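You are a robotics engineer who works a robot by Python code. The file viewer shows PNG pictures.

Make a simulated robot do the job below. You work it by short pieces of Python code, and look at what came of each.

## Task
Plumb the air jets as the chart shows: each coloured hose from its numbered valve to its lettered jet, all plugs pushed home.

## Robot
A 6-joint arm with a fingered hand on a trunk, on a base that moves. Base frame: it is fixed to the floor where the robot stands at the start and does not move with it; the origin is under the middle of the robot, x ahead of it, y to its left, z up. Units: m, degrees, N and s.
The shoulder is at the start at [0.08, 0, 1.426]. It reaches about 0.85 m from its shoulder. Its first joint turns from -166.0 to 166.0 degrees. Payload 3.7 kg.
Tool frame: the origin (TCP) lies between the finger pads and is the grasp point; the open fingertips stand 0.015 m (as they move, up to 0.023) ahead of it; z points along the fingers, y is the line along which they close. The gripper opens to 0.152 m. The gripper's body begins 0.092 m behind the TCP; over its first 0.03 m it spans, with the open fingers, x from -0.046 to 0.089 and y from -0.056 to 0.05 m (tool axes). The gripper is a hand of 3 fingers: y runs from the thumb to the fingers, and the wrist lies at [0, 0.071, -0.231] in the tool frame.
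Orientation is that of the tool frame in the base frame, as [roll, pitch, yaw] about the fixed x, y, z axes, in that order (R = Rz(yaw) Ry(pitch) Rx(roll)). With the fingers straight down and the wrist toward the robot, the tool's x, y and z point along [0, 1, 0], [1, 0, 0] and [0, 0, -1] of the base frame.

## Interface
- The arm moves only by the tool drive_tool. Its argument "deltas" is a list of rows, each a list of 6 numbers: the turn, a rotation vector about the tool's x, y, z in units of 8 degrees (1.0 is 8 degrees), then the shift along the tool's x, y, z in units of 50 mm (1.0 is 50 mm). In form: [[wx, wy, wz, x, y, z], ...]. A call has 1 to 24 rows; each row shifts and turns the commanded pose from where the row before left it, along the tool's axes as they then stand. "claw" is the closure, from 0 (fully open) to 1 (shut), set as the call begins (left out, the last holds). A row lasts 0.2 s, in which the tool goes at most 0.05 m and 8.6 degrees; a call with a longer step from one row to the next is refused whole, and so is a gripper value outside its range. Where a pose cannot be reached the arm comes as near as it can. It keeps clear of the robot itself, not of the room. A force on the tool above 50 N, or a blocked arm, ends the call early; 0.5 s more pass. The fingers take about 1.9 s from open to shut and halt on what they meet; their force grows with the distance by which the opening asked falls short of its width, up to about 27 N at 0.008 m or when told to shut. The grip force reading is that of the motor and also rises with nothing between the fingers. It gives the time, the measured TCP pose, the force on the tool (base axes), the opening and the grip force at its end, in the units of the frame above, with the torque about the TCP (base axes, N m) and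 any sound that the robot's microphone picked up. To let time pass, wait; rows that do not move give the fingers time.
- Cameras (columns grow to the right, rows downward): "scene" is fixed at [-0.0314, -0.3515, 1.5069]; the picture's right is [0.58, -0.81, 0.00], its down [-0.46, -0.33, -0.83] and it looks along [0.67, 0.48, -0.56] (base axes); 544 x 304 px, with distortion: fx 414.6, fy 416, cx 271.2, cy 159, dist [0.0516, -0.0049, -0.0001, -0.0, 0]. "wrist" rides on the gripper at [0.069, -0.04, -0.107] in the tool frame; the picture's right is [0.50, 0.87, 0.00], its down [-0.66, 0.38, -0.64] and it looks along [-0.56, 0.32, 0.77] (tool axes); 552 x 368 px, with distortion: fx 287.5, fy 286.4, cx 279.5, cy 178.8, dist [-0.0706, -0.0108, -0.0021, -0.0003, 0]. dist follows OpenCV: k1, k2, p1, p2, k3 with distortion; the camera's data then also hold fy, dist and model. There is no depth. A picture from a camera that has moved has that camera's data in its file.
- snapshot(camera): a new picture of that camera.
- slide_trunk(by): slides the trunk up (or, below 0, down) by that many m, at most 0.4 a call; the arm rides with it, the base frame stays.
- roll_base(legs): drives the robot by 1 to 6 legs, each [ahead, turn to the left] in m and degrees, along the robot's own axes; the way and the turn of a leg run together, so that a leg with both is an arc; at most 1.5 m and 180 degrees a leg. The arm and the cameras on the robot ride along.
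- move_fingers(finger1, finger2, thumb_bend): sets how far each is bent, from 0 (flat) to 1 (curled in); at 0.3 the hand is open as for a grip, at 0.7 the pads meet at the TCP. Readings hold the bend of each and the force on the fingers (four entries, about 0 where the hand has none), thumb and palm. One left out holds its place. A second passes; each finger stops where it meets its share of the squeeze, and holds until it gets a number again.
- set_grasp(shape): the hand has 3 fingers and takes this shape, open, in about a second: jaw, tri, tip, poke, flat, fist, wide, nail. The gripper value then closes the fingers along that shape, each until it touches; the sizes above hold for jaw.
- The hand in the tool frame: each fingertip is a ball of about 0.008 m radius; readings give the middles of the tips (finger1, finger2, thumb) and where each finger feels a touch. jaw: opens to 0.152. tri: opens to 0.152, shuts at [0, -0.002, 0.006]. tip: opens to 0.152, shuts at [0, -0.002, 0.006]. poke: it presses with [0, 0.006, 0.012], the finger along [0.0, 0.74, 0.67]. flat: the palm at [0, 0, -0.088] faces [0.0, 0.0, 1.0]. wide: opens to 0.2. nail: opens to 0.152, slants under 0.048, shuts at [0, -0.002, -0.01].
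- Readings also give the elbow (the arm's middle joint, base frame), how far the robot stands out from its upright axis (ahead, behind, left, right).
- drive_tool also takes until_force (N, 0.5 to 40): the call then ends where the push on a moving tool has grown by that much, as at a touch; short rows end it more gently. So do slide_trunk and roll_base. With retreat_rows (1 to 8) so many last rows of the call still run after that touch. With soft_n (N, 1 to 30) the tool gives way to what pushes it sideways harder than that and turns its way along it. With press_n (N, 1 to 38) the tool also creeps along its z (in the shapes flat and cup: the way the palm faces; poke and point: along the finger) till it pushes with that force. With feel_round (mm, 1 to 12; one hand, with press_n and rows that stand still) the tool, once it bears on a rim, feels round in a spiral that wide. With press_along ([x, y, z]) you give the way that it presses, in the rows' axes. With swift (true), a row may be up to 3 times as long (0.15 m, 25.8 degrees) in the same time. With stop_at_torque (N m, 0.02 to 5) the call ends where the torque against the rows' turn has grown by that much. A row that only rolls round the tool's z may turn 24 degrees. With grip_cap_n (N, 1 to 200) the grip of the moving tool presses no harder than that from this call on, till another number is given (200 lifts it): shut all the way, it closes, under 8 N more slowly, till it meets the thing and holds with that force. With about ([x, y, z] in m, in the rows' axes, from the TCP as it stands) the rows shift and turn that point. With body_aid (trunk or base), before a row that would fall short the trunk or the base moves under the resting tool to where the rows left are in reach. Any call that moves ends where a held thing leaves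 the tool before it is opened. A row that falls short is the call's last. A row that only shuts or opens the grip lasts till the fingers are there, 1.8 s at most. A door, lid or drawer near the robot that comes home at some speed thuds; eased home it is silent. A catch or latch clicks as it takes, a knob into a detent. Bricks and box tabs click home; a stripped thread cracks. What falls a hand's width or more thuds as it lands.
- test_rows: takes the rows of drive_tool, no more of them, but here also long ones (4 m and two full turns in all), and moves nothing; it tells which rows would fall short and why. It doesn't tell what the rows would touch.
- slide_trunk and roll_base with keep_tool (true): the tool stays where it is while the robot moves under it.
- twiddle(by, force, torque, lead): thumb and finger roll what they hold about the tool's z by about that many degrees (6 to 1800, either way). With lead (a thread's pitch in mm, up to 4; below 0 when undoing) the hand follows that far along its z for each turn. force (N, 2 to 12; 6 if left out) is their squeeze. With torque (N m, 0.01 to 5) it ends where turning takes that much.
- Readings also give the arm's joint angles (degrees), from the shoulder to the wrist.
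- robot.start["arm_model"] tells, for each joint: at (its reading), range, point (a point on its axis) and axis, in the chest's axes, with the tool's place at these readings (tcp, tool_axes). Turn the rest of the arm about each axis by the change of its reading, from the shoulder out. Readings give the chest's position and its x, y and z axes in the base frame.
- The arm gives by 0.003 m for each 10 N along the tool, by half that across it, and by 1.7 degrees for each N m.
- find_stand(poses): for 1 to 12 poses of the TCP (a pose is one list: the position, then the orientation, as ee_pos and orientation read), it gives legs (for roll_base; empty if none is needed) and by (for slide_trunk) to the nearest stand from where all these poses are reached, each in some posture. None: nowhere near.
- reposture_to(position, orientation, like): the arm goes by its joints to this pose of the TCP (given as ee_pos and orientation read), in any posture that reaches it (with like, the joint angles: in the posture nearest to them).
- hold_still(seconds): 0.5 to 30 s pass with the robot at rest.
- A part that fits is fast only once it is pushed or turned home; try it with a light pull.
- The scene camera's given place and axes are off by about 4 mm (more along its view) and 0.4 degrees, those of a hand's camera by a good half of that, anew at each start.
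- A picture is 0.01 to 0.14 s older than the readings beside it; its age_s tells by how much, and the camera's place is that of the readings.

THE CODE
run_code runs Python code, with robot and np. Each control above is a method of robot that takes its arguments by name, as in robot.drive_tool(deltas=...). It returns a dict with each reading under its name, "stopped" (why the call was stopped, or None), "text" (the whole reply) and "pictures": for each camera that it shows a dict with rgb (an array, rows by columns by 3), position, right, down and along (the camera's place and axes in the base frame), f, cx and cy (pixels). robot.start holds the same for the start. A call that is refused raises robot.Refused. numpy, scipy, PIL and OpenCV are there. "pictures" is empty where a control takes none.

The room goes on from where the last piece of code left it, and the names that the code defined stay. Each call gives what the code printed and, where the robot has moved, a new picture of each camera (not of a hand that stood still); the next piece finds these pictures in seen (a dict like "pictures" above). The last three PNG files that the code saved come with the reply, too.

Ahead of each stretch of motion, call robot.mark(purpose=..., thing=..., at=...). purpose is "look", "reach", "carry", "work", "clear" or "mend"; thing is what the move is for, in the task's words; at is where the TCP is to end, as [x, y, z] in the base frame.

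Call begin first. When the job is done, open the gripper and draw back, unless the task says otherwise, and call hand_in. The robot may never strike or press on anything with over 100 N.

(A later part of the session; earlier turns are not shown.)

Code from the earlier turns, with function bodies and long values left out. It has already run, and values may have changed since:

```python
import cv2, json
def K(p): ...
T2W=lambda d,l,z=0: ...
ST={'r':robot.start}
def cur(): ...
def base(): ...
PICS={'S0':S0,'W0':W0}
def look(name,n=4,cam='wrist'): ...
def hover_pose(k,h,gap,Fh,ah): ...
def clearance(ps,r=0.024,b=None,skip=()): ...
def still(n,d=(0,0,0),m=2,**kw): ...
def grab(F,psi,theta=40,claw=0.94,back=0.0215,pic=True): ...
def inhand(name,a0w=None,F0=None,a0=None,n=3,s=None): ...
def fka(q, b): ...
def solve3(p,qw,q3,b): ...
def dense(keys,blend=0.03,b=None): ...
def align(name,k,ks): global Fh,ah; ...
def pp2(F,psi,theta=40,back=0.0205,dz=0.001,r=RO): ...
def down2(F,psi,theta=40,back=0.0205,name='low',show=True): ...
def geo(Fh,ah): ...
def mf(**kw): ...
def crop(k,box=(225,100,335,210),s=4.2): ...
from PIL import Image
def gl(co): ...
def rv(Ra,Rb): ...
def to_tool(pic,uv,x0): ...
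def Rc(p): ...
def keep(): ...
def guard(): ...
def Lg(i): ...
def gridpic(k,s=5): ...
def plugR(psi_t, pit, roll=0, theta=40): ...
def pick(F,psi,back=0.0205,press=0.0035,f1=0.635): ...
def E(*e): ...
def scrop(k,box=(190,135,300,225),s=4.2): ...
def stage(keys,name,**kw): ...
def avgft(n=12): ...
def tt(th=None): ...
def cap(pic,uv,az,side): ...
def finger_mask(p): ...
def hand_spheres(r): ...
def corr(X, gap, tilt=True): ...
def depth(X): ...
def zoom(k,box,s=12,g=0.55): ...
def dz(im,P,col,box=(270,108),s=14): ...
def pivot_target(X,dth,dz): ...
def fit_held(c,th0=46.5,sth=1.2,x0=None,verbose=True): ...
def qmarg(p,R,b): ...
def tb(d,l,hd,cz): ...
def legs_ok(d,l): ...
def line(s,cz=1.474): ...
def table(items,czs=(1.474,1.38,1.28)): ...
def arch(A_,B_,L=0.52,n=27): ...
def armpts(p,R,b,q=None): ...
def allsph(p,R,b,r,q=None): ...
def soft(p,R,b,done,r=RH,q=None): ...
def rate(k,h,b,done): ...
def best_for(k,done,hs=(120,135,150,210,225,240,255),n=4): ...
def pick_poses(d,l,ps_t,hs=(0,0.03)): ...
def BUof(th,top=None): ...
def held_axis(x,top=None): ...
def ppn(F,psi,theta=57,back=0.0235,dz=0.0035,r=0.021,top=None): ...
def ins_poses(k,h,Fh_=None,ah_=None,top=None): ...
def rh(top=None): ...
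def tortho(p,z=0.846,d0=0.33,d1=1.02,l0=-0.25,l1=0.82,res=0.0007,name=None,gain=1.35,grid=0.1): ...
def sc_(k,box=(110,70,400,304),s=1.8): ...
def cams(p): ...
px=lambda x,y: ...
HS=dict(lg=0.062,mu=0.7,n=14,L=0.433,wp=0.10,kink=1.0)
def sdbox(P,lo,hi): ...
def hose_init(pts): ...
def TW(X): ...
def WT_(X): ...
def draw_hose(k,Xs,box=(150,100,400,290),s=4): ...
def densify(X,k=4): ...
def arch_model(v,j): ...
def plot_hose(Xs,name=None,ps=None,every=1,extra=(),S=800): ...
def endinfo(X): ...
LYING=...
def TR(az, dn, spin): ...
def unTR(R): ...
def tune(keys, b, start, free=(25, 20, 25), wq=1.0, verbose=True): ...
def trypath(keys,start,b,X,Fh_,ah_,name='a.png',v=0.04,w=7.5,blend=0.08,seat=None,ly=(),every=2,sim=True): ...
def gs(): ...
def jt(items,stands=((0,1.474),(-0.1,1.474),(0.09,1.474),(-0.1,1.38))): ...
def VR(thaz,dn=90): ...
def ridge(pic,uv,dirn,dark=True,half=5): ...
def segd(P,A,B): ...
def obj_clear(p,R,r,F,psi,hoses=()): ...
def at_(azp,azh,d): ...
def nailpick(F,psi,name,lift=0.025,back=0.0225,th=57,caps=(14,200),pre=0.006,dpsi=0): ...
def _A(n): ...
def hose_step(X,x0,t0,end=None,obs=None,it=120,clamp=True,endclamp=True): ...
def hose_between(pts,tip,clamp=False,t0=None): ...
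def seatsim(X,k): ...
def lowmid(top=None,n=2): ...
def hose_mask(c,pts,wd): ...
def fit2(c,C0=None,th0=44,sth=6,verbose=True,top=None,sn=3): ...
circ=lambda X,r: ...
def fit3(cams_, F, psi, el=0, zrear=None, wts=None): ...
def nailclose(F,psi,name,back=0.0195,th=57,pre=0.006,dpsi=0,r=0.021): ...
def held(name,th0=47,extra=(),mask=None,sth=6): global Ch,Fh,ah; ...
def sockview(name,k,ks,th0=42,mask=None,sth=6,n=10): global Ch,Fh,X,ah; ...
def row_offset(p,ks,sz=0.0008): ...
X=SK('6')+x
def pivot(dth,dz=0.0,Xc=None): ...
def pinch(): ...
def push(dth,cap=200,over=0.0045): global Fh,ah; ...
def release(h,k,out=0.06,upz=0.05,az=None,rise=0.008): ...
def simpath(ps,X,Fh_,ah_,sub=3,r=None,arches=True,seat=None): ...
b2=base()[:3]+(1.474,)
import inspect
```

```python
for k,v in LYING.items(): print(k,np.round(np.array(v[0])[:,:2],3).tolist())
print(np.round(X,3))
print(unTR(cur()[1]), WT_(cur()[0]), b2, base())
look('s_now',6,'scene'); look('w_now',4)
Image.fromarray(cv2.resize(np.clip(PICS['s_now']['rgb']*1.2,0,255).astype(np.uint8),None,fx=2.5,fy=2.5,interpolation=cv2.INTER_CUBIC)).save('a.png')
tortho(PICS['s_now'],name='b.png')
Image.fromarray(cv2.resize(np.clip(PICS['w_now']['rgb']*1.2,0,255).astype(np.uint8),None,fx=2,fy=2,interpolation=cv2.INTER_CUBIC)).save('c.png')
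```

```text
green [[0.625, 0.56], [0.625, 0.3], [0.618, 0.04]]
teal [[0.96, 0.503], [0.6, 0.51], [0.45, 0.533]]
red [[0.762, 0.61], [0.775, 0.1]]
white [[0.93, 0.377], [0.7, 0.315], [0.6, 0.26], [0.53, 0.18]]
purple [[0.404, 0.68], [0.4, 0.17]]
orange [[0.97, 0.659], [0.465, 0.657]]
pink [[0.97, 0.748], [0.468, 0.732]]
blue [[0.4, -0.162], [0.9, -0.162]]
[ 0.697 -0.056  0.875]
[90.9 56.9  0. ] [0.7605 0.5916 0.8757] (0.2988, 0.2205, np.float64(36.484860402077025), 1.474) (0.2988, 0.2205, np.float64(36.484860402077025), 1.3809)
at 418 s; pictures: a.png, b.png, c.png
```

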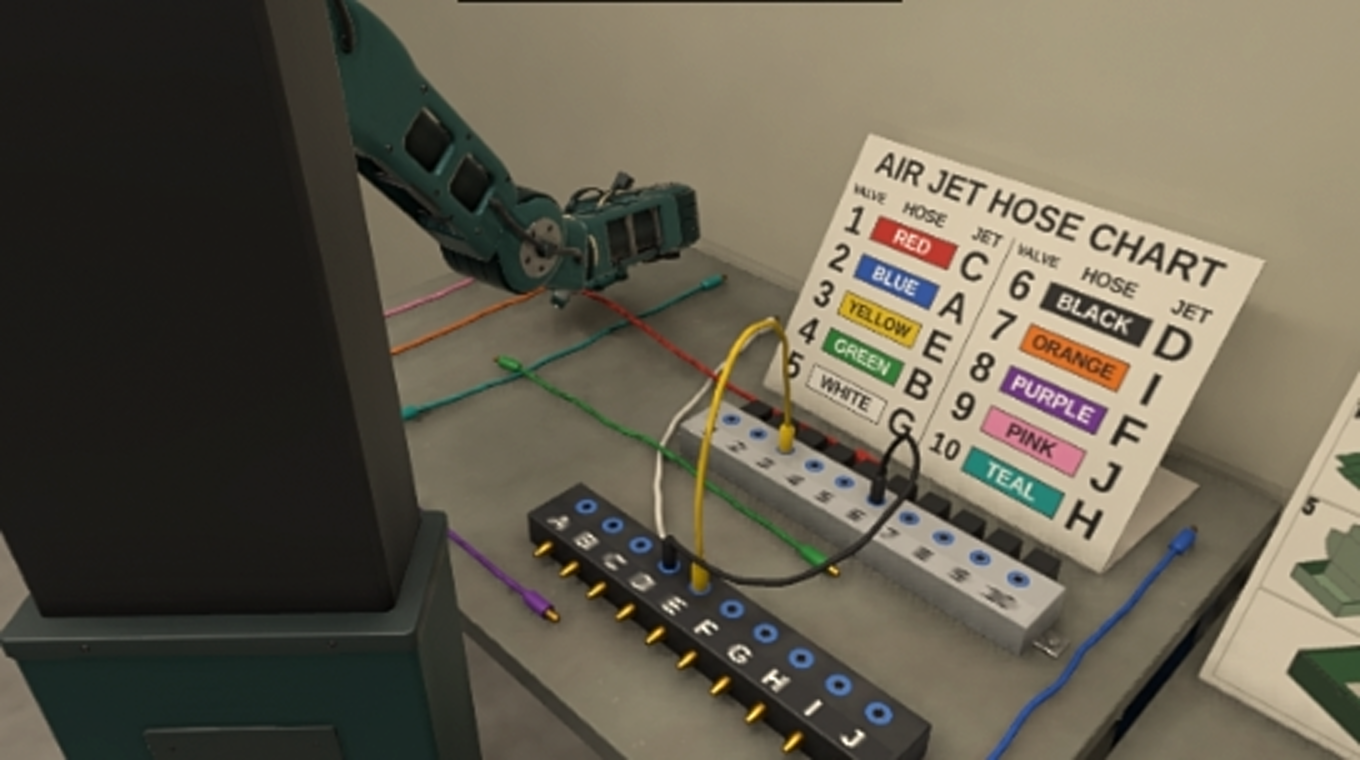

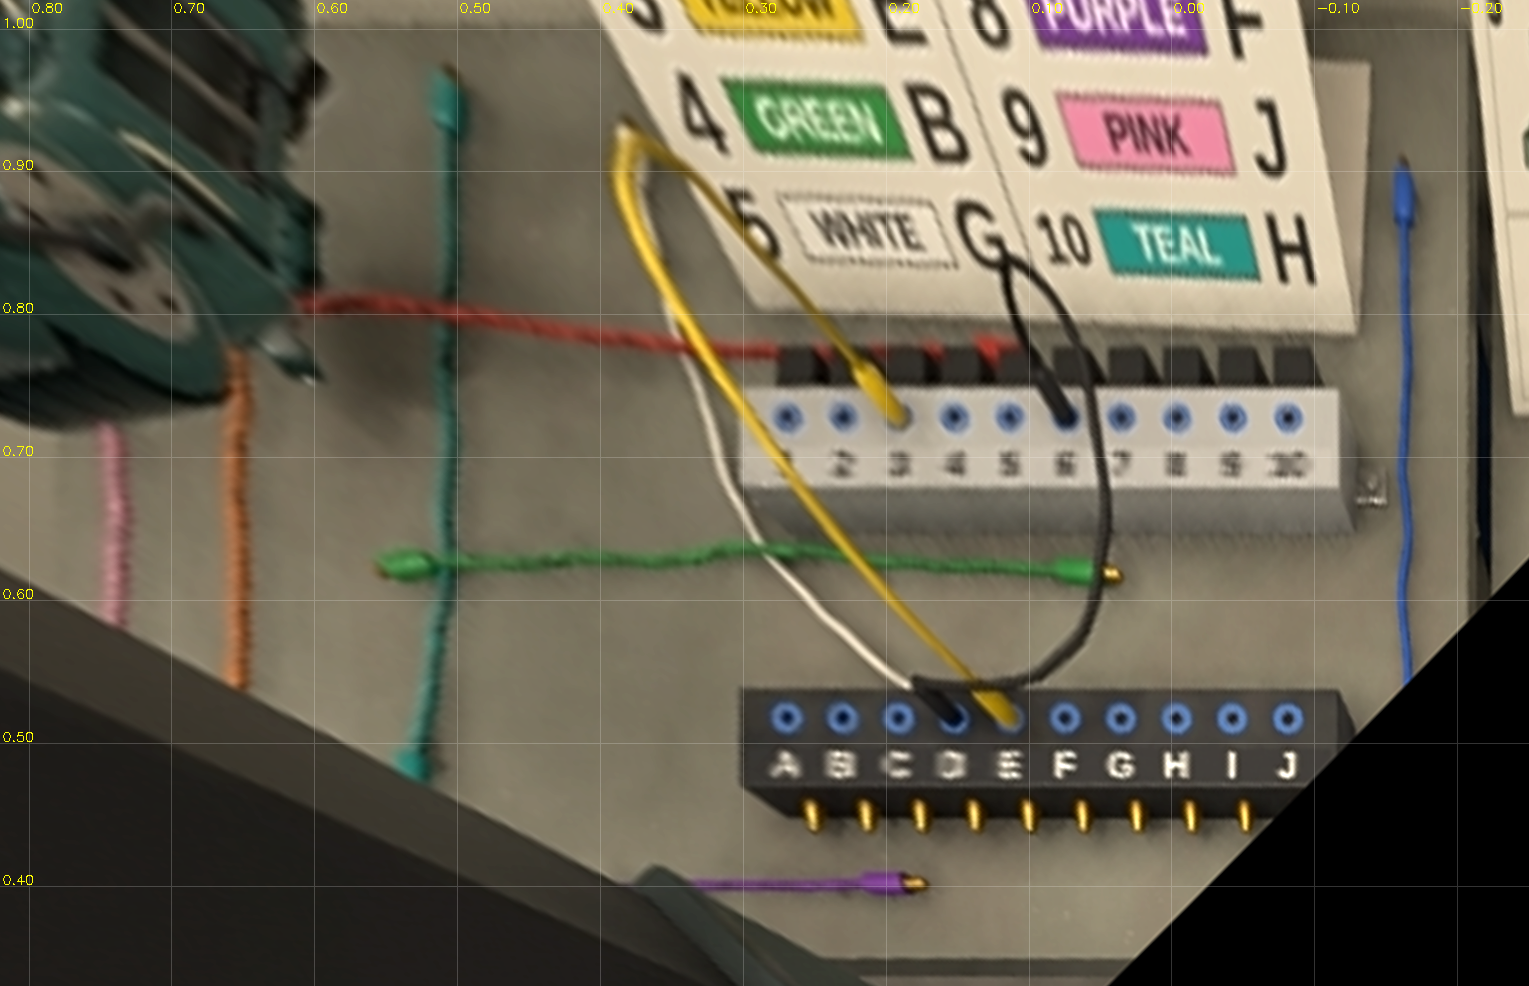

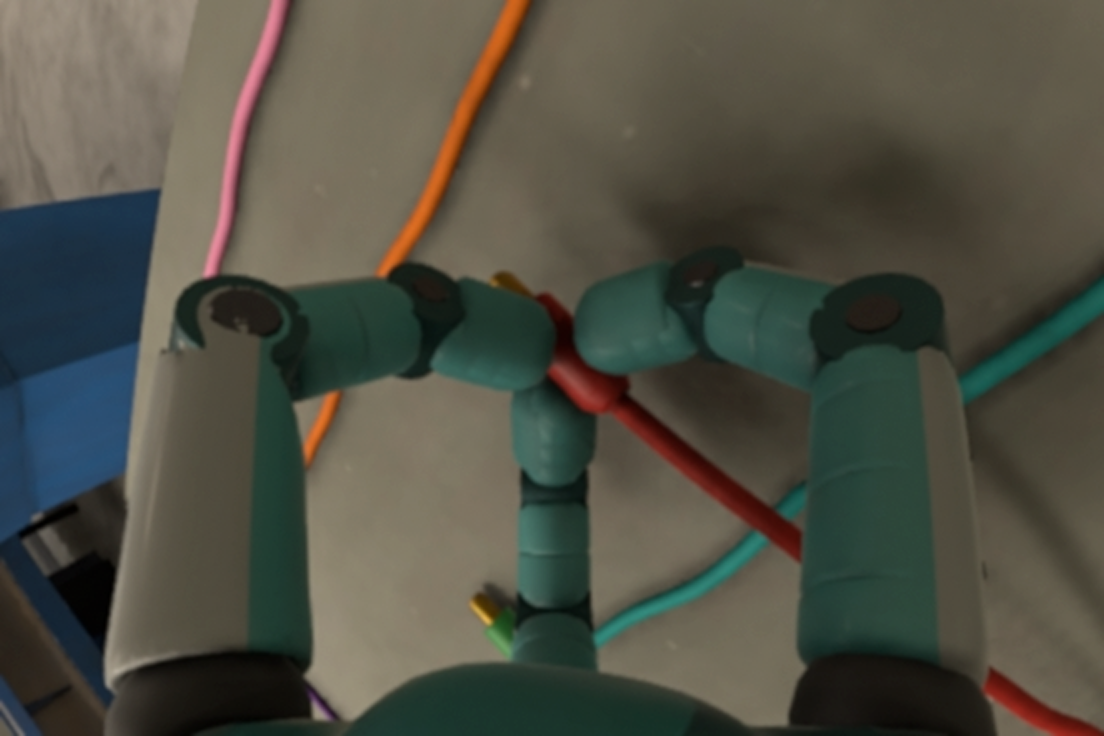

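```python
am=robot.start['arm_model']
for j in am['joints'] if 'joints' in am else am: print(j)
import shutil,os
print(shutil.which('gcc'),shutil.which('cc'),os.cpu_count())
try:
    import numba; print('numba')
except Exception as e: print(e)
print(np.round(WT_(np.array([b2[0],b2[1],0])),3))
for pos in [(0.75,0.5,1.15),(0.75,0.5,1.25),(0.75,0.5,1.32),(0.85,0.6,1.25),(0.85,0.6,1.32)]:
    print(pos)
    for sp in (-90,-135,-180,-225):
        print(sp,' | '.join(' '.join('%3d'%qmarg(T2W(*pos),TR(az,dn,sp),b2)[0] for dn in (0,20,40,60)) for az in (-30,0,30,60,90,120)))
```

```text
at
range
point
axis
slides
tcp
tool_axes
None None 2
No module named 'numba'
[0.259 0.266 0.   ]
(0.75, 0.5, 1.15)
-90   9  23  26  22 |   5  11  17  14 |  14  18  16   0 |   6   2  -6 -16 | -18 -21 -25 -31 | -99 -99 -99 -36
-135  25  28   9  -2 |   8  18   3 -12 |  14  14  -8 -24 |   9  -5 -21 -34 |  -9 -18 -28 -36 | -99 -99 -22 -28
-180  17   0 -15 -25 |  15   7 -17 -32 |  11  10 -17 -34 |  22   3 -16 -29 |   9  -2 -13 -20 |   5  -2  -8 -11
-225  -1 -12 -25 -36 |  21   4 -14 -29 |   8  18  -1 -18 |  16  23   7  -6 |  29  23  10   1 |  21  16  10   6
(0.75, 0.5, 1.25)
-90  24  20  17   3 |  10   7   8  -1 |  18  15   5  -8 |   8   1  -9 -20 | -20 -22 -29 -37 | -99 -99 -42 -49
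-135  27   9  -9 -18 |  10   6 -16 -25 |  14  -2 -22 -34 |   2 -14 -31 -44 | -17 -28 -39 -49 | -99 -29 -37 -40
-180   4 -14 -31 -39 |  13 -13 -35 -47 |   8 -13 -36 -49 |  10 -14 -33 -43 |  -1 -16 -28 -34 |  -8 -15 -22 -24
-225  -7 -21 -35 -48 |  14  -7 -26 -39 |   9   3 -19 -29 |  17   8 -12 -21 |  25   8  -6 -14 |  11   5  -2  -7
(0.75, 0.5, 1.32)
-90  20  14   6  -8 |   5   0   0 -11 |  13   9   0 -12 |  11   1  -9 -21 | -16 -20 -28 -37 | -99 -99 -47 -54
-135  20  -2 -20 -26 |   2 -10 -27 -32 |   6 -12 -28 -38 |  -1 -18 -34 -47 | -19 -31 -44 -55 | -29 -37 -44 -46
-180  -2 -23 -40 -46 |   2 -26 -46 -55 |   1 -28 -48 -57 |   0 -24 -43 -50 |  -7 -23 -37 -41 | -15 -22 -29 -31
-225  -9 -24 -39 -52 |   7 -13 -30 -42 |   1 -11 -28 -34 |  10  -6 -24 -29 |  17   0 -15 -23 |   7   0  -9 -15
(0.85, 0.6, 1.25)
-90  24  36  36  25 |  35  36  32  18 |  36  38  20   7 |  20  13   2  -5 | -99 -99 -99 -99 | -99 -99 -99 -99
-135  43  26  12   6 |  39  22   3  -4 |  38  13  -5 -14 |  17   0 -13 -19 | -99  -3  -9 -99 | -99 -99 -99 -99
-180  18   3  -6  -9 |  27   3 -13 -19 |  32   3 -15 -22 |  25   3 -12 -18 |  17   4  -4  -6 | -99 -99 -99 -99
-225   3  -5 -13 -99 |  21   2 -12 -19 |  37  15  -3 -12 |  40  23   5  -2 |  41  26  14   8 | -99  10  23  18
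(0.85, 0.6, 1.32)
-90  39  44  28  17 |  34  31  21  10 |  38  30  13   2 |  20  11   0  -9 | -99 -99 -99 -99 | -99 -99 -99 -99
-135  35  17   4   0 |  33  10  -4 -10 |  28   3 -12 -19 |  12  -5 -18 -24 |  -2 -11 -15 -99 | -99 -99 -99 -99
-180  11  -3 -13 -14 |  16  -6 -21 -25 |  18  -7 -23 -28 |  16  -6 -20 -23 |  10  -2 -11 -11 | -99 -99 -99 -99
-225  -1 -11 -19 -99 |  15  -3 -17 -24 |  30   5 -10 -17 |  35  12  -3  -8 |  34  18   6   1 | -99  21  17  12
at 418 s; pictures: none, as the robot has not moved
```

```python
print(np.round(am['range']).tolist())
ST['top']='th'
stands=((0.09,1.474),(0,1.474),(-0.1,1.474),(-0.1,1.38))
jt([('v1 %d'%h,ins_poses('1',h)) for h in (100,120,135,150,165,180,208)],stands)
jt([('C %d'%h,ins_poses('C',h)) for h in (100,120,135,150,165,180)],stands)
jt([('pick %d'%a,pick_poses(0.46,0.45,a)) for a in (90,105,120,135,150,165)],stands)
```

```text
[[-164.0, 164.0], [-66.0, 124.0], [0.0, 0.0], [2.0, 147.0], [-164.0, 164.0], [-115.0, 55.0], [-172.0, 172.0]]
v1 100         18   41   11   80   -6  -90   85    |  24   33   25   58   -6  -84   94    | -99                                  |  18   27   43   45   -6  -90   99    
v1 120         15   42    4   89   -6  -90   63    |  22   34   17   72   -6  -86   73    | -99   27   39   32   -7  -70   81    |  12   27   33   65   -6  -97   78    
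v1 135         12   46   -0   94   -4  -89   45    |  18   36   12   79   -5  -87   55    |  21   28   30   51   -6  -77   64    |   9   28   27   75   -6 -100   62    
v1 150         10   51   -3   97   -3  -88   25    |  15   39    8   84   -4  -87   37    |  28   31   24   61   -5  -80   46    |   5   31   23   83   -5 -101   44    
v1 165          9   57   -5   99   -0  -88    4    |  13   44    5   88   -2  -87   17    |  25   34   20   67   -3  -81   27    |   2   34   20   88   -3 -102   26    
v1 180          9   63   -4   98    2  -88  -18    |  13   49    5   88    0  -87   -3    |  24   38   18   70   -1  -82    8    |   1   38   18   90   -1 -102    7    
v1 208         13   72    2   92    5  -90  -55    |  15   58    8   84    4  -87  -40    |  26   46   20   67    3  -81  -29    |   3   46   20   88    3 -102  -28    
C 100           5   60  -22  113   -6  -88   66    |   7   40  -13  106   -6  -93   86    |  14   28    1   92   -6  -94   98    |  -6   28    3  111   -7 -115   95    
C 120           9   70  -28  117   -4  -84   36    |   2   43  -19  111   -6  -89   63    |  13   28   -5  100   -6  -93   77    |  -6   28   -4  118   -7 -113   75    
C 135           9   83  -30  117   -1  -82    8    |   0   49  -23  114   -4  -86   42    |   8   31  -10  104   -5  -91   60    |  -9   31   -8  123   -6 -112   58    
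C 150           9   97  -29  117    2  -82  -22    |   3   59  -26  116   -2  -84   17    |   5   36  -14  108   -4  -89   40    | -12   36  -12  127   -4 -109   39    
C 165          10  108  -26  116    5  -85  -48    |   8   72  -26  116    1  -83  -11    |   4   43  -17  110   -2  -87   18    | -14   43  -15  129   -2 -108   17    
C 180          12  114  -22  113    6  -89  -68    |   9   82  -24  114    4  -85  -37    |   6   52  -17  110    1  -86   -6    | -14   52  -16  129    1 -107   -6    
pick 90         6   72  -20   93   65 -109   65    |   9   48  -12   87   73  -87   75    |  19   32    1   74   76  -73   79    |  16   32   -3   99   71  -79  100    
pick 105       -1   64  -12   88   62 -116   64    |  15   46   -4   79   70 -100   72    |  28   33   10   62   73  -87   72    |  21   33    6   89   73  -94   94    
pick 120       -7   56   -6   81   59 -122   60    |   6   42    5   70   65 -109   66    | -99   32   22   44   68  -97   62    |   9   32   15   77   73 -106   87    
pick 135      -12   48    1   75   54 -127   55    |  -1   37   13   58   59 -116   58    | -99                                  |  -1   29   25   62   69 -116   77    
pick 150      -17   41    6   67   48 -132   48    | -99   32   23   43   50 -120   47    | -99                                  | -99   26   36   42   60 -122   63    
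pick 165      -21   33   12   60   39 -136   39    | -99                                  | -99                                  | -99
at 418 s; pictures: none, as the robot has not moved
```

```python
b3=line(-0.08)
for pos in [(0.56,0.55,1.33),(0.56,0.47,1.22),(0.6,0.37,1.1)]:
    print(pos)
    for sp in (0,-30,-60,-90,-135):
        print('%4d'%sp,' | '.join(' '.join('%3d'%qmarg(T2W(*pos),TR(az,dn,sp),b3)[0] for dn in (15,30,45,60)) for az in (-60,-30,0,30,60,90)))
pos=(0.76,0.58,1.34); print(pos)
for sp in (0,-30,-60):
    print('%4d'%sp,' | '.join(' '.join('%3d'%qmarg(T2W(*pos),TR(az,dn,sp),b2)[0] for dn in (15,30,45,60)) for az in (-60,-30,0,30,60,90)))
stands=((-0.04,1.474),(-0.08,1.474),(-0.08,1.42),(-0.12,1.42))
jt([('v1 %d'%h,ins_poses('1',h)) for h in (120,135,150,165)],stands)
jt([('C %d'%h,ins_poses('C',h)) for h in (100,120,135,150)],stands)
jt([('pick %d'%a,pick_poses(0.50,0.46,a)) for a in (90,105,120,135)],stands)
```

```text
(0.56, 0.55, 1.33)
   0 -99 -99  -8 -11 |  26  22  15   6 |  34  26  15  10 |  14   4  -2  -4 |  14   6  -1  -3 |  36  28  17  11
 -30  10   9   6   1 |  20  11   6   5 |   3  -6  -1  -1 |  10   7   9   8 |  18  14  17  11 |  34  27  18   6
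 -60   4   2   1   2 |   2   6   6   3 |  19  17  19   6 |   8   7  12   3 |  20  19  13   1 |  15   9   1  -7
 -90  10  10   8   3 |  34  22  10   1 |  15  16   3  -4 |   6   9   0  -8 |  19   7  -3 -12 |   0  -7 -16 -24
-135   4   0  -5  -9 |   6  -4 -12 -16 |   3 -12 -21 -24 |  -2 -18 -27 -30 |  -6 -20 -30 -38 | -15 -27 -38 -47
(0.56, 0.47, 1.22)
   0  -7  -4  -4  -8 |  24  23  18  10 |  19  24  19  15 |   3  10   0  -3 |  11  16  11   7 |  29  32  27  16
 -30  12  12   9   4 |  33  22  13   8 |  14   5  -7  -4 |   3   8   5   9 |  17  20  17  17 |  18  16  11   3
 -60   8   5   3   2 |  -4  -2   1   1 |  12  11   9  12 |   7   7   7  12 |  22  23  14   2 |   1   0  -5 -12
 -90   6   8   8   4 |  27  27  18   7 |  13   8   9   3 |  10   7   8  -3 |  14   5  -4 -14 | -11 -15 -22 -29
-135   7   2  -3  -7 |  15   3  -7 -13 |  11   0 -13 -20 |   6  -6 -20 -29 |  -1 -16 -29 -39 | -18 -28 -39 -48
(0.6, 0.37, 1.1)
   0  -5   2   4   3 |  26  28  30  25 |   5   6  11  21 |   2   2   7   3 |  17  17  19  25 |  11  16  17  14
 -30  16  20  20  18 |  21  21  24  17 |   1   2  -7   0 |   5   6  12  21 |  20  21  24  20 |  -6  -1   0  -2
 -60  26  19  13   9 |  15   3  -5   0 |   0   2  11  19 |   9  11  17  24 |  10  11   8   2 | -17 -15 -15 -18
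 -90  -6   0   3   3 |  13  17  23  24 |   0   6  17  22 |  11  15  16   4 |   2  -1  -7 -14 | -20 -23 -26 -30
-135  24  19  13   9 |  20  26  13   3 |   6  16   6  -7 |  12   9  -7 -20 |   1  -9 -21 -30 | -14 -20 -28 -33
(0.76, 0.58, 1.34)
   0   7   6   3  -1 |  41  34  24  12 |  24  16   6   2 |  -7  -7  -7  -7 |  24  16   6   2 |  40  34  24  12
 -30  26  22  16   8 |  12   2  -3  -4 |  -2   6   7   4 |  12   9  13  11 |  30  27  24  11 |  21  17  10   1
 -60  -6  -7  -6  -7 |  14  17  17  10 |  13  11  16   5 |  12  12  15   3 |  29  20   9   0 |   2  -1  -7 -15
v1 120         25   31   24   60   -6  -83   76    |  25   28   33   45   -6  -76   79    |  18   28   30   62   -6  -91   78    |  24   26   39   46   -6  -83   81    
v1 135         22   32   18   70   -5  -85   59    |  27   29   25   58   -6  -80   62    |  15   29   24   73   -6  -93   61    |  20   27   31   60   -6  -88   64    
v1 150         19   35   13   77   -4  -85   41    |  25   32   20   67   -4  -82   44    |  11   32   19   80   -4  -94   43    |  18   29   26   69   -5  -91   46    
v1 165         17   39   11   81   -2  -85   22    |  22   36   16   72   -3  -83   25    |   8   36   16   85   -3  -95   25    |  14   32   22   75   -3  -92   28    
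C 100          11   34   -7  101   -6  -94   91    |  14   30   -2   95   -6  -95   96    |   2   30   -1  107   -7 -106   94    |   3   26    5  100   -6 -106   98    
C 120           5   36  -14  107   -6  -91   70    |  10   30   -8  102   -6  -93   75    |   2   30   -8  114   -6 -104   74    |   3   26   -2  108   -6 -105   78    
C 135           2   40  -18  111   -5  -88   51    |   5   33  -13  107   -5  -90   57    |  -1   33  -13  118   -5 -102   56    |  -0   28   -7  113   -6 -103   61    
C 150           1   48  -22  113   -3  -86   28    |   3   39  -17  110   -4  -88   37    |  -4   39  -17  121   -4 -100   36    |  -3   33  -11  117   -4 -101   42    
pick 90        18   39   -1   76   75  -79   78    |  24   34    5   69   76  -75   78    |  21   34    2   85   73  -78   91    |  27   31    8   77   74  -74   90    
pick 105       22   39    9   64   71  -93   71    |  26   35   16   54   73  -88   70    |  23   35   11   73   73  -92   83    |  27   32   18   63   73  -88   81    
pick 120       13   37   20   48   66 -102   62    | -99   33   31   28   66  -95   55    |  12   33   22   57   69 -103   74    | -99   31   31   42   69  -98   69    
pick 135      -99                                  | -99                                  | -99   31   36   32   61 -109   58    | -99
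at 418 s; pictures: none, as the robot has not moved
```

```python
import time
pe,Re=cur(); st=(ST['cmd'][0]+[0,0,0.094],ST['cmd'][1])
Fp,ap,_=held_axis(np.array([0.0186,45,0,0,0]),'th')
X0=hose_init([WT_(pe+Re@(Fp-ap*0.0297)),(0.768,0.45,0.848),(0.772,0.3,0.843),(0.775,0.09,0.8465)])
def shiftb(P,ba,bb): return (P[0]+np.array([bb[0]-ba[0],bb[1]-ba[1],bb[3]-ba[3]]),P[1])
kA=[(T2W(0.765,0.575,1.15),TR(88,50,0)),(T2W(0.76,0.62,1.32),TR(70,32,-20))]
XA={}
for stf in (True,False):
    HS['stiff']=stf
    Xs=simpath([(pe,Re),((pe+st[0])/2,Re),st],X0,Fp,ap)
    psA,Xs=trypath(kA,st,b2,Xs[-1],Fp,ap,name=None)
    e=psA[-1]; e2=shiftb(e,b2,b3)
    Xs=simpath([(e[0]+(e2[0]-e[0])*u,e[1]) for u in (0,.25,.5,.75,1,1,1)],Xs[-1],Fp,ap); XA[stf]=Xs[-1]; endinfo(Xs[-1])
print(WT_(e2[0]))
hv1=hover_pose('1',135,0.022,Fp,ap); print(WT_(hv1[0]),unTR(hv1[1]))
kC=tune([((0.60,0.56,1.31),30,30,-55),((0.58,0.53,1.25),-10,30,-90),((0.58,0.41,1.14),-35,35,-125),((0.65,0.29,1.02),-45,40,-165)],b3,e2)+[(hv1[0]+[0,0,0.03],hv1[1]),hv1]
ims=[]
for stf in (True,False):
    HS['stiff']=stf; t0=time.time()
    psC,Xs=trypath(kC,e2,b3,XA[stf],Fp,ap,name='a.png' if stf else 'b.png',ly=('green','teal','white','purple','orange')); print(time.time()-t0)
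```

```text
rows 11 margin 29 maxstep 9 minJ6 74 end [ 36.  31. 111.  80. -74. 126.]
marg [36, 35, 32, 30, 29, 28, 29, 31, 33, 36, 37, 36]
soft [-100, -100, -100, -100, -100, -100, -100, -100, -100, -100, -100, -100]
{}
loose plug F [0.75  0.523 0.87 ] az -96 el -90
loose plug F [0.634 0.401 0.87 ] az -95 el -90
rows 11 margin 29 maxstep 9 minJ6 74 end [ 36.  31. 111.  80. -74. 126.]
marg [36, 35, 32, 30, 29, 28, 29, 31, 33, 36, 37, 36]
soft [-100, -100, -100, -100, -100, -100, -100, -100, -100, -100, -100, -100]
{}
loose plug F [0.759 0.554 0.851] az -88 el -59
loose plug F [0.667 0.497 0.851] az 38 el -58
[0.6435 0.4985 1.32  ]
[0.6967 0.241  0.9183] [ -45.   45. -180.]
(0.6, 0.56, 1.31) [ 30.  30. -55.] 16
(0.58, 0.53, 1.25) [-10.  30. -90.] 24
(0.58, 0.41, 1.14) [ -35.   35. -125.] 19
(0.65, 0.29, 1.02) [ -45.   40. -165.] 16
rows 23 margin 15 maxstep 12 minJ6 70 end [ 30.  25.  62.  -4. -85.  61.]
marg [36, 32, 26, 21, 17, 15, 15, 15, 17, 19, 22, 23, 23, 23, 20, 18, 17, 16, 16, 16, 17, 20, 26, 30]
soft [-100, -100, -100, -100, -100, -100, -100, -100, -100, -100, -100, -100, -100, -100, -100, -100, -100, -100, -100, -100, -87, -60, -43, -43]
{'valves': (23, 'th')}
loose plug F [0.343 0.412 0.844] az 140 el 1
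1.0883796215057373
rows 23 margin 15 maxstep 12 minJ6 70 end [ 30.  25.  62.  -4. -85.  61.]
marg [36, 32, 26, 21, 17, 15, 15, 15, 17, 19, 22, 23, 23, 23, 20, 18, 17, 16, 16, 16, 17, 20, 26, 30]
soft [-100, -100, -100, -100, -100, -100, -100, -100, -100, -100, -100, -100, -100, -100, -100, -100, -100, -100, -100, -100, -87, -60, -43, -43]
{'valves': (23, 'th')}
loose plug F [0.685 0.592 0.846] az -36 el 2
1.0507678985595703
at 418 s; pictures: a.png, b.png
```

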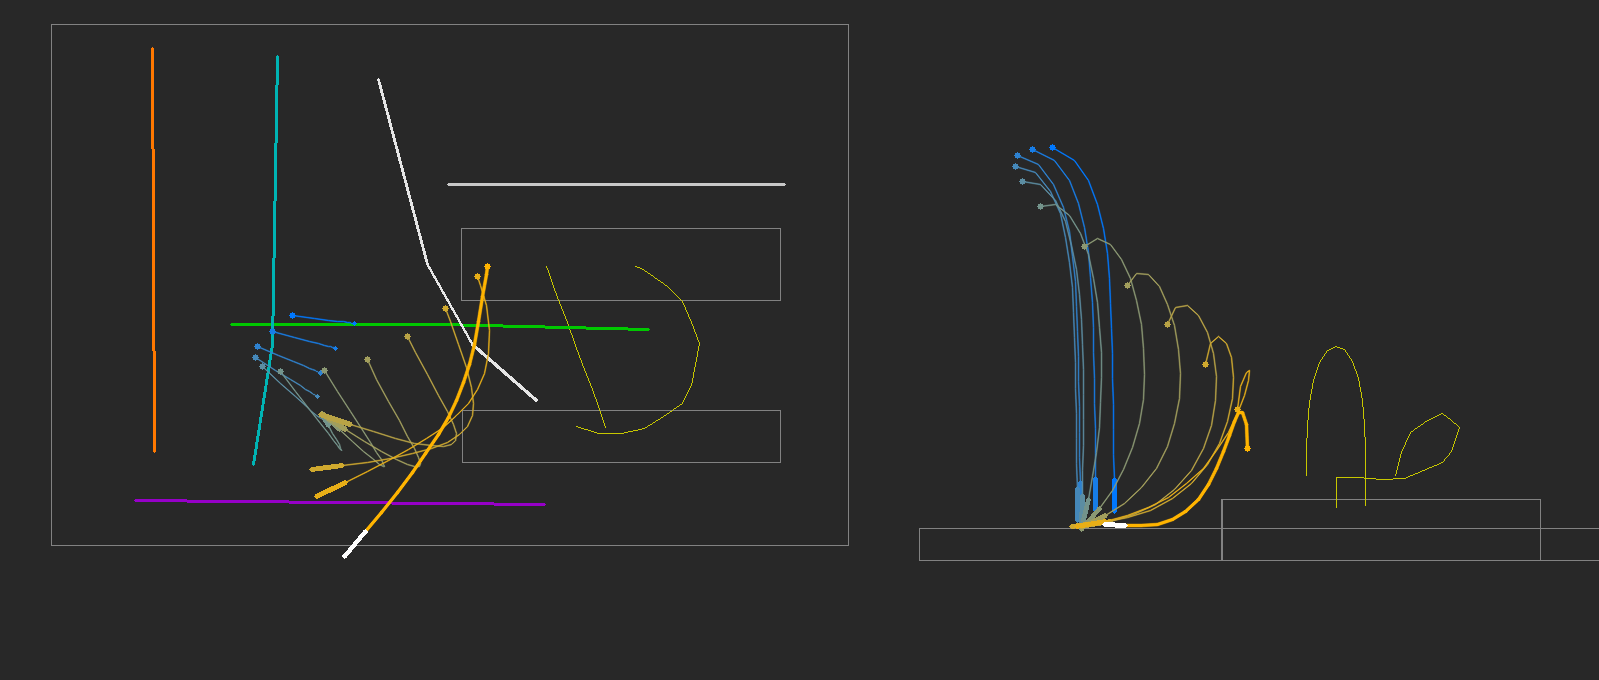

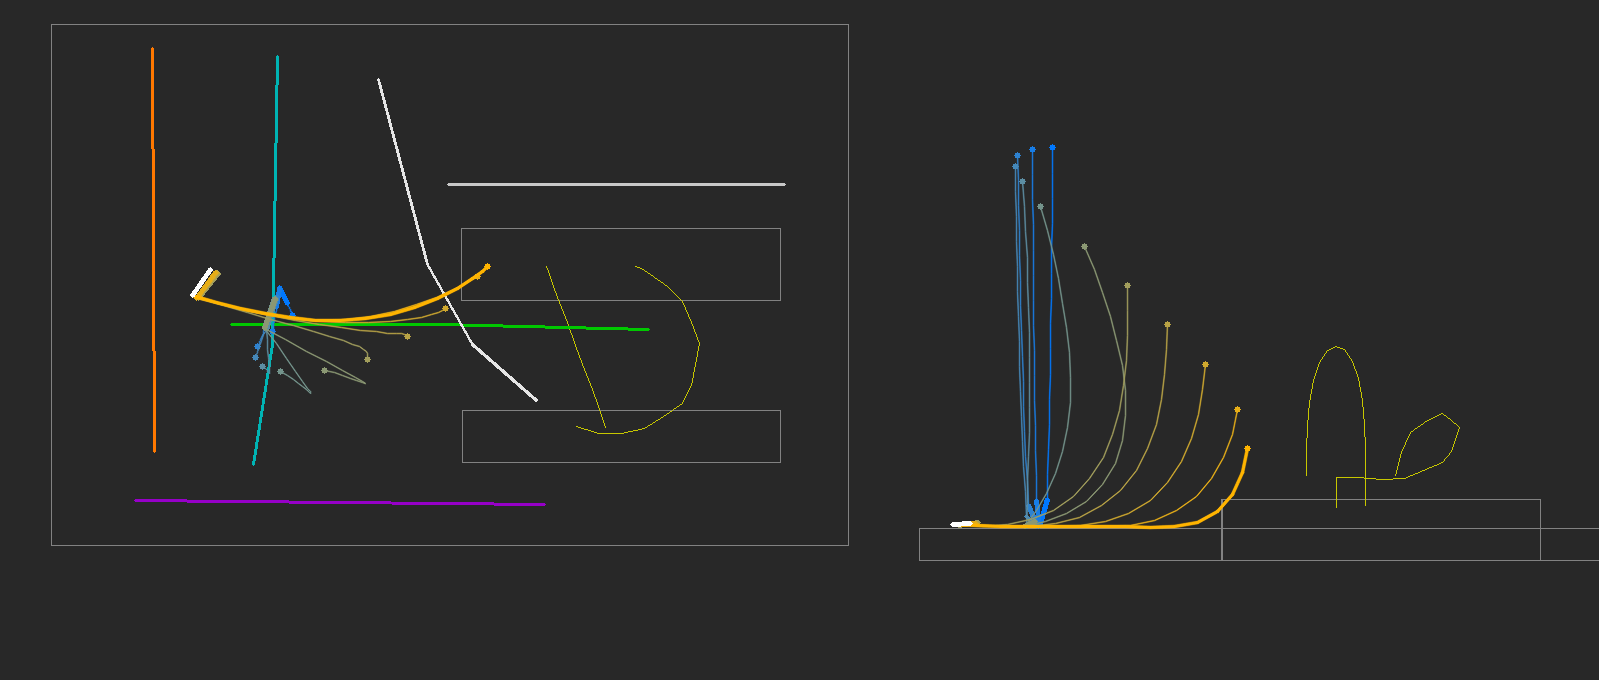

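```python
stands=((0.09,1.474),(0.09,1.40),(0.03,1.474),(-0.04,1.474))
jt([('pick %d'%a,pick_poses(0.56,0.59,a)) for a in (75,90,105,120)],stands)
hv1=hover_pose('1',150,0.022,Fp,ap)
kk=[((0.76,0.59,1.15),88,50,0),((0.72,0.69,1.33),75,32,-15),((0.68,0.69,1.32),45,30,-45),((0.67,0.62,1.26),15,30,-80),((0.67,0.46,1.15),-15,35,-120),((0.69,0.30,1.02),-30,40,-165)]
kC=tune(kk,b2,st)+[(hv1[0]+[0,0,0.03],hv1[1]),hv1]
for stf in (True,False):
    HS['stiff']=stf
    Xs=simpath([(pe,Re),((pe+st[0])/2,Re),st],X0,Fp,ap)
    psC,Xs=trypath(kC,st,b2,Xs[-1],Fp,ap,name='a.png' if stf else 'b.png',ly=('green','teal','white','purple','orange'))
    endinfo(seatsim(Xs[-1],'1'))
```

```text
pick 75         5   24  -12   87   80  -51   84    |   2   24  -15  106   68  -56  104    |  15   19   -3   78   80  -46   86    |  29   15    9   63   83  -42   83    
pick 90        14   30   -4   80   77  -71   80    |  11   30   -7  100   72  -76   97    |  24   24    5   69   78  -65   80    |  19   20   18   50   82  -60   74    
pick 105       23   31    4   70   73  -86   75    |  19   31    1   91   73  -91   91    |  28   26   15   55   75  -80   72    | -99                                  
pick 120       18   30   15   56   69  -97   67    |  11   30   10   79   72 -104   85    | -99   26   30   30   70  -90   58    | -99                                  
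(0.76, 0.59, 1.15) [88. 50.  0.] 29
(0.72, 0.69, 1.33) [ 75.  32. -15.] 34
(0.68, 0.69, 1.32) [ 52.  30. -47.] 16
(0.67, 0.62, 1.26) [ -9.  25. -74.] 16
(0.67, 0.46, 1.15) [ -35.   25. -118.] 16
(0.69, 0.3, 1.02) [ -42.   40. -159.] 15
rows 38 margin 7 maxstep 13 minJ6 69 end [ 51.  -2. 100.  -2. -93.  25.]
marg [36, 35, 33, 31, 30, 30, 32, 35, 38, 37, 34, 29, 24, 20, 16, 11, 9, 7, 7, 8, 11, 14, 14, 13, 13, 13, 14, 16, 14, 12, 12, 12, 14, 15, 14, 14, 15, 16, 16]
soft [-100, -100, -100, -100, -100, -100, -100, -100, -100, -100, -100, -100, -100, -100, -100, -100, -100, -100, -100, -100, -100, -100, -100, -100, -100, -100, -100, -100, -100, -100, -100, -100, -100, -99, -78, -59, -41, -31, -33]
{'valves': (23, 'th')}
loose plug F [0.495 0.536 0.846] az 97 el 3
loose plug F [0.392 0.519 0.846] az 130 el 3
rows 38 margin 7 maxstep 13 minJ6 69 end [ 51.  -2. 100.  -2. -93.  25.]
marg [36, 35, 33, 31, 30, 30, 32, 35, 38, 37, 34, 29, 24, 20, 16, 11, 9, 7, 7, 8, 11, 14, 14, 13, 13, 13, 14, 16, 14, 12, 12, 12, 14, 15, 14, 14, 15, 16, 16]
soft [-100, -100, -100, -100, -100, -100, -100, -100, -100, -100, -100, -100, -100, -100, -100, -100, -100, -100, -100, -100, -100, -100, -100, -100, -100, -100, -100, -100, -100, -100, -100, -100, -100, -99, -78, -59, -41, -31, -33]
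{'valves': (23, 'th')}
loose plug F [0.697 0.658 0.846] az 35 el 2
loose plug F [0.703 0.65  0.846] az 44 el 5
at 418 s; pictures: a.png, b.png
```

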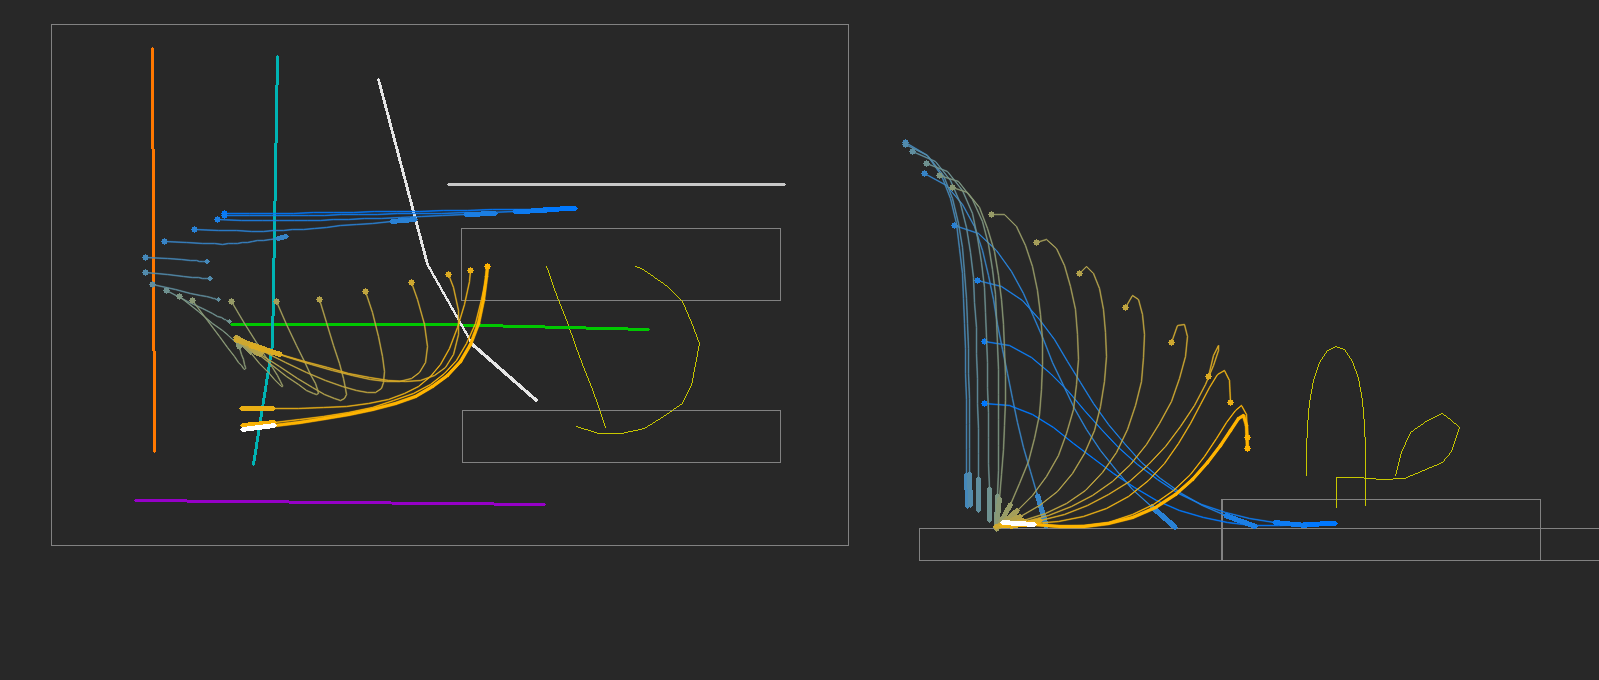

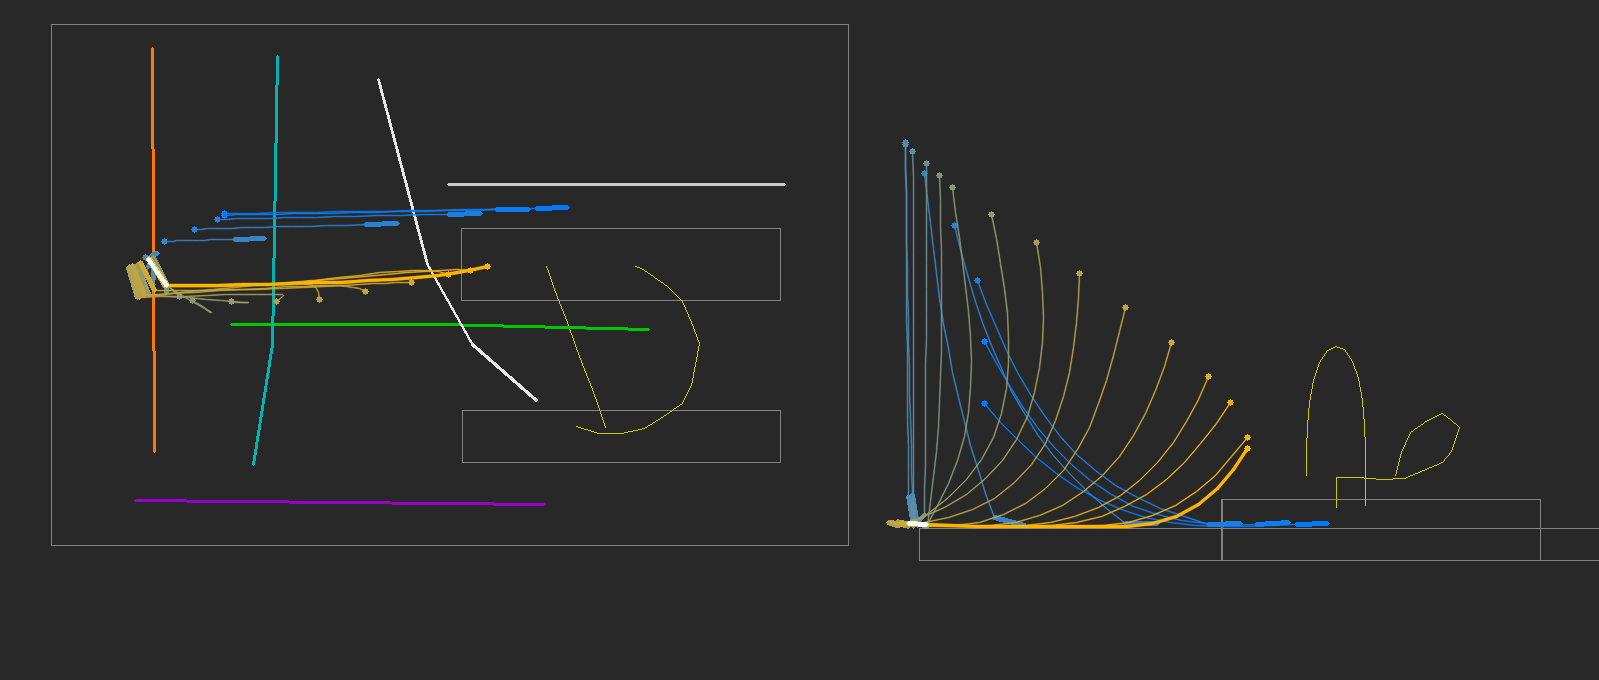

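```python
for s_ in (0.0,-0.08,-0.16):
    b_=line(s_)
    for pos in [(0.74,0.50,1.2),(0.80,0.55,1.2)]:
        print(s_,pos)
        for sp in (-90,-135,-160,-180,-200,-225):
            print('%4d'%sp,' | '.join(' '.join('%3d'%qmarg(T2W(*pos),TR(az,dn,sp),b_)[0] for dn in (30,45,55,65)) for az in (-30,0,30,60,90)))
```

```text
0.0 (0.74, 0.5, 1.2)
 -90  36  33  25  20 |  27  28  19  13 |  28  14   7   1 |   4  -3  -8 -12 | -15 -19 -22 -24
-135  17   6   2   0 |  12  -1  -6 -10 |   2 -10 -17 -21 |  -9 -20 -26 -29 | -17 -24 -27 -28
-160   2  -6  -9 -11 |  -1 -13 -19 -21 |  -5 -19 -25 -29 | -11 -22 -27 -30 | -12 -19 -22 -23
-180  -6 -14 -18 -19 |  -7 -20 -25 -28 |  -7 -21 -27 -31 |  -7 -19 -24 -26 |  -5 -13 -15 -17
-200 -12 -21 -24 -26 |  -9 -22 -28 -31 |  -4 -18 -24 -28 |   0 -12 -16 -19 |   3  -4  -7  -8
-225 -16 -24 -28 -29 |  -6 -18 -24 -28 |   5  -8 -14 -18 |  14   0  -4  -7 |  17   8   4   2
0.0 (0.8, 0.55, 1.2)
 -90  31  32  30  28 |  45  37  30  25 |  36  23  17  12 |  12   5   2   1 | -99 -99 -99 -99
-135  28  20  16  15 |  22  10   5   3 |  11   0  -4  -5 |   0  -7  -9  -1 | -99 -99 -99 -99
-160  15   8   6   6 |   9   0  -4  -4 |   4  -7 -11 -10 |   0  -8 -10  -5 |   5   3 -99 -99
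-180   8   2   1   5 |   3  -6  -9  -7 |   2  -8 -12 -11 |   3  -5  -8  -6 |   9   4   3   8
-200   3   0   3 -99 |   0  -8 -11  -7 |   5  -6 -10 -10 |  10   0  -3  -3 |  16  10   8   8
-225   5 -99 -99 -99 |   1  -6  -9  -5 |  13   1  -3  -4 |  23  11   7   5 |  29  21  18  16
-0.08 (0.74, 0.5, 1.2)
 -90  30  31  29  27 |  45  38  30  25 |  36  24  17  13 |  12   6   2   1 | -99 -99 -99 -99
-135  28  20  17  15 |  22  10   6   4 |  12   0  -4  -5 |   0  -7  -9  -3 | -99 -99 -99 -99
-160  15   9   6   7 |   9   0  -4  -4 |   4  -7 -11 -10 |   0  -8 -11  -6 |   5   2 -99 -99
-180   8   2   1   6 |   3  -6  -9  -7 |   2  -8 -12 -11 |   3  -5  -8  -6 |   9   3   3   7
-200   3   0   4 -99 |   0  -8 -11  -7 |   4  -6 -10 -10 |  10   0  -3  -3 |  16  10   8   8
-225 -99 -99 -99 -99 |   1  -7  -9  -5 |  13   1  -3  -5 |  23  11   6   4 |  29  21  17  16
-0.08 (0.8, 0.55, 1.2)
 -90  19  24  25  26 |  60  50  45  36 |  45  35  31  10 |  17 -99 -99 -99 | -99 -99 -99 -99
-135  28  20 -99 -99 |  35  26  25 -99 |  24  16 -99 -99 |  18 -99 -99 -99 | -99 -99 -99 -99
-160 -99 -99 -99 -99 |  24  19 -99 -99 |  17  11 -99 -99 |  17 -99 -99 -99 | -99 -99 -99 -99
-180 -99 -99 -99 -99 |  19  14 -99 -99 |  16  10 -99 -99 |  19  14 -99 -99 | -99 -99 -99 -99
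-200 -99 -99 -99 -99 |  17 -99 -99 -99 |  17  11 -99 -99 |  24  19 -99 -99 | -99 -99 -99 -99
-225 -99 -99 -99 -99 |  18 -99 -99 -99 |  24  16 -99 -99 |  35  26  25 -99 |  29  20 -99 -99
-0.16 (0.74, 0.5, 1.2)
 -90  17  23  24  25 |  60  51  45  36 |  46  35  31  12 |  19 -99 -99 -99 | -99 -99 -99 -99
-135  27  18 -99 -99 |  35  27  25 -99 |  24  16 -99 -99 |  17 -99 -99 -99 | -99 -99 -99 -99
-160 -99 -99 -99 -99 |  24  19 -99 -99 |  18  11 -99 -99 |  17 -99 -99 -99 | -99 -99 -99 -99
-180 -99 -99 -99 -99 |  19  13 -99 -99 |  16  10 -99 -99 |  19  16 -99 -99 | -99 -99 -99 -99
-200 -99 -99 -99 -99 |  17 -99 -99 -99 |  17  11 -99 -99 |  24  19 -99 -99 | -99 -99 -99 -99
-225 -99 -99 -99 -99 |  18 -99 -99 -99 |  24  16 -99 -99 |  35  26  25 -99 |  30  21 -99 -99
-0.16 (0.8, 0.55, 1.2)
 -90 -99 -99 -99 -99 |  29 -99 -99 -99 |  23 -99 -99 -99 | -99 -99 -99 -99 | -99 -99 -99 -99
-135 -99 -99 -99 -99 | -99 -99 -99 -99 | -99 -99 -99 -99 | -99 -99 -99 -99 | -99 -99 -99 -99
-160 -99 -99 -99 -99 | -99 -99 -99 -99 | -99 -99 -99 -99 | -99 -99 -99 -99 | -99 -99 -99 -99
-180 -99 -99 -99 -99 | -99 -99 -99 -99 | -99 -99 -99 -99 | -99 -99 -99 -99 | -99 -99 -99 -99
-200 -99 -99 -99 -99 | -99 -99 -99 -99 | -99 -99 -99 -99 | -99 -99 -99 -99 | -99 -99 -99 -99
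-225 -99 -99 -99 -99 | -99 -99 -99 -99 | -99 -99 -99 -99 | -99 -99 -99 -99 | -99 -99 -99 -99
at 418 s; pictures: none, as the robot has not moved
```

```python
for s_ in (0.09,0.0,-0.08):
    b_=line(s_)
    for pos,sps in [((0.70,0.53,1.2),(-45,-70,-90)),((0.66,0.40,1.1),(-90,-120,-150)),((0.65,0.32,1.02),(-150,-180,-200))]:
        print(s_,pos)
        for sp in sps:
            print('%4d'%sp,' | '.join(' '.join('%3d'%qmarg(T2W(*pos),TR(az,dn,sp),b_)[0] for dn in (15,30,45,60)) for az in (15,30,45,60,75,90)))
```

```text
0.09 (0.7, 0.53, 1.2)
 -45   0   8   5   8 |   5  10   7  11 |  13  17  14  14 |  21  25  18   7 |  13  12   7   0 |   0   0  -3  -9
 -70   3   6   5  11 |   9  10  10   6 |  17  18  12   0 |  15  10   2  -6 |   1  -1  -7 -14 | -12 -14 -17 -23
 -90   6   5   7   0 |  12  10   7  -4 |  19  10   0 -10 |   6   0  -9 -17 |  -6 -11 -18 -25 | -19 -22 -28 -34
0.09 (0.66, 0.4, 1.1)
 -90   6   7  10   2 |  13   9   1  -7 |  -1  -5 -10 -17 | -14 -17 -21 -26 | -25 -27 -31 -35 | -34 -36 -39 -43
-120   4   8  -2 -16 |  11   0 -12 -24 |  -4 -12 -22 -32 | -15 -22 -30 -39 | -24 -30 -37 -44 | -31 -36 -41 -47
-150   1   6 -15 -31 |  10  -3 -21 -36 |   1 -12 -27 -39 |  -8 -19 -31 -41 | -16 -24 -33 -40 | -21 -27 -33 -37
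0.09 (0.65, 0.32, 1.02)
-150  13  11  -4 -20 |  13   2 -10 -24 |   2  -5 -15 -25 |  -4 -11 -18 -25 |  -9 -14 -19 -23 | -10 -14 -18 -20
-180   7   7   0 -19 |  14  12  -1 -17 |  17   9  -2 -14 |  11   4  -3 -11 |   5   1  -3  -8 |   2   0  -3  -4
-200  23   3   6 -13 |  12  10   8  -8 |  16  14   9  -3 |  17  17   9   0 |  16  13   8   3 |  11   9   7   6
0.0 (0.7, 0.53, 1.2)
 -45  17  23  22  23 |  18  25  24  29 |  24  29  30  23 |  31  34  25  15 |  20  19  14   6 |   3   4   2  -2
 -70  19  22  23  21 |  21  25  27  16 |  27  32  20   9 |  24  18  10   1 |   8   4   0  -7 |  -7  -8 -11 -16
 -90  22  22  22  10 |  24  25  15   4 |  30  19   7  -2 |  15   7  -1 -10 |   1  -4 -11 -17 | -11 -15 -20 -25
0.0 (0.66, 0.4, 1.1)
 -90   5  10  18  11 |  12  16  13   1 |  14   8   0  -7 |  -1  -4 -10 -17 | -13 -16 -20 -25 | -22 -25 -29 -33
-120   6  14   6  -7 |  13  11  -3 -15 |  10   0 -12 -22 |  -2 -11 -20 -29 | -12 -19 -27 -34 | -19 -25 -31 -36
-150   7  10  -9 -22 |  12   3 -14 -27 |  12  -3 -19 -31 |   1 -10 -22 -32 |  -5 -15 -24 -32 | -10 -17 -24 -29
0.0 (0.65, 0.32, 1.02)
-150   7  11   1 -13 |  13  11  -4 -17 |  14   3  -9 -20 |   5  -2 -12 -20 |   0  -6 -13 -19 |  -1  -7 -12 -16
-180   4  10   0 -16 |  10  13   0 -15 |  15  15   0 -13 |  19  10   0  -9 |  14   7   0  -6 |  11   6   1  -2
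-200   1   8   3 -12 |   7  11   7  -8 |  13  15  10  -3 |  17  19  11   0 |  21  19  12   5 |  21  16  12   8
-0.08 (0.7, 0.53, 1.2)
 -45  32  38  29  23 |  32  37  41  38 |  36  40  44  32 |  42  40  33  24 |  23  24  20  15 | -99   8   8   6
 -70  33  39  42  31 |  34  41  37  25 |  39  39  28  18 |  30  25  17  10 |  13  11   6   2 | -99 -99  -1   0
 -90  36  39  31  20 |  37  38  24  14 |  37  26  15   7 |  22  14   6   0 |   7   3  -2  -5 | -99 -99  -3 -99
-0.08 (0.66, 0.4, 1.1)
 -90  14  20  29  19 |  19  24  21  10 |  25  18   9   0 |   8   4  -1  -8 |  -4  -6 -11 -15 | -99 -13 -17 -20
-120  17  25  13   0 |  21  19   4  -6 |  20   7  -3 -13 |   7  -2 -11 -19 |  -2  -9 -17 -23 |  -5 -13 -19 -23
-150  19  15  -2 -13 |  21   9  -6 -18 |  20   3 -10 -21 |  10  -2 -14 -22 |   3  -6 -15 -22 |   0  -7 -14 -19
-0.08 (0.65, 0.32, 1.02)
-150  12  19   7  -6 |  17  18   2 -10 |  22  10  -2 -13 |  14   4  -5 -13 |   9   1  -5 -12 |  12   2  -3  -8
-180  12  20   3 -10 |  14  21   3 -10 |  19  19   3  -8 |  24  16   4  -5 |  23  14   5  -1 |  21  14   7   3
-200  11  19   5  -8 |  12  19   9  -5 |  17  22  12   0 |  22  25  14   4 |  27  26  16   8 |  30  24  18  13
at 418 s; pictures: none, as the robot has not moved
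```

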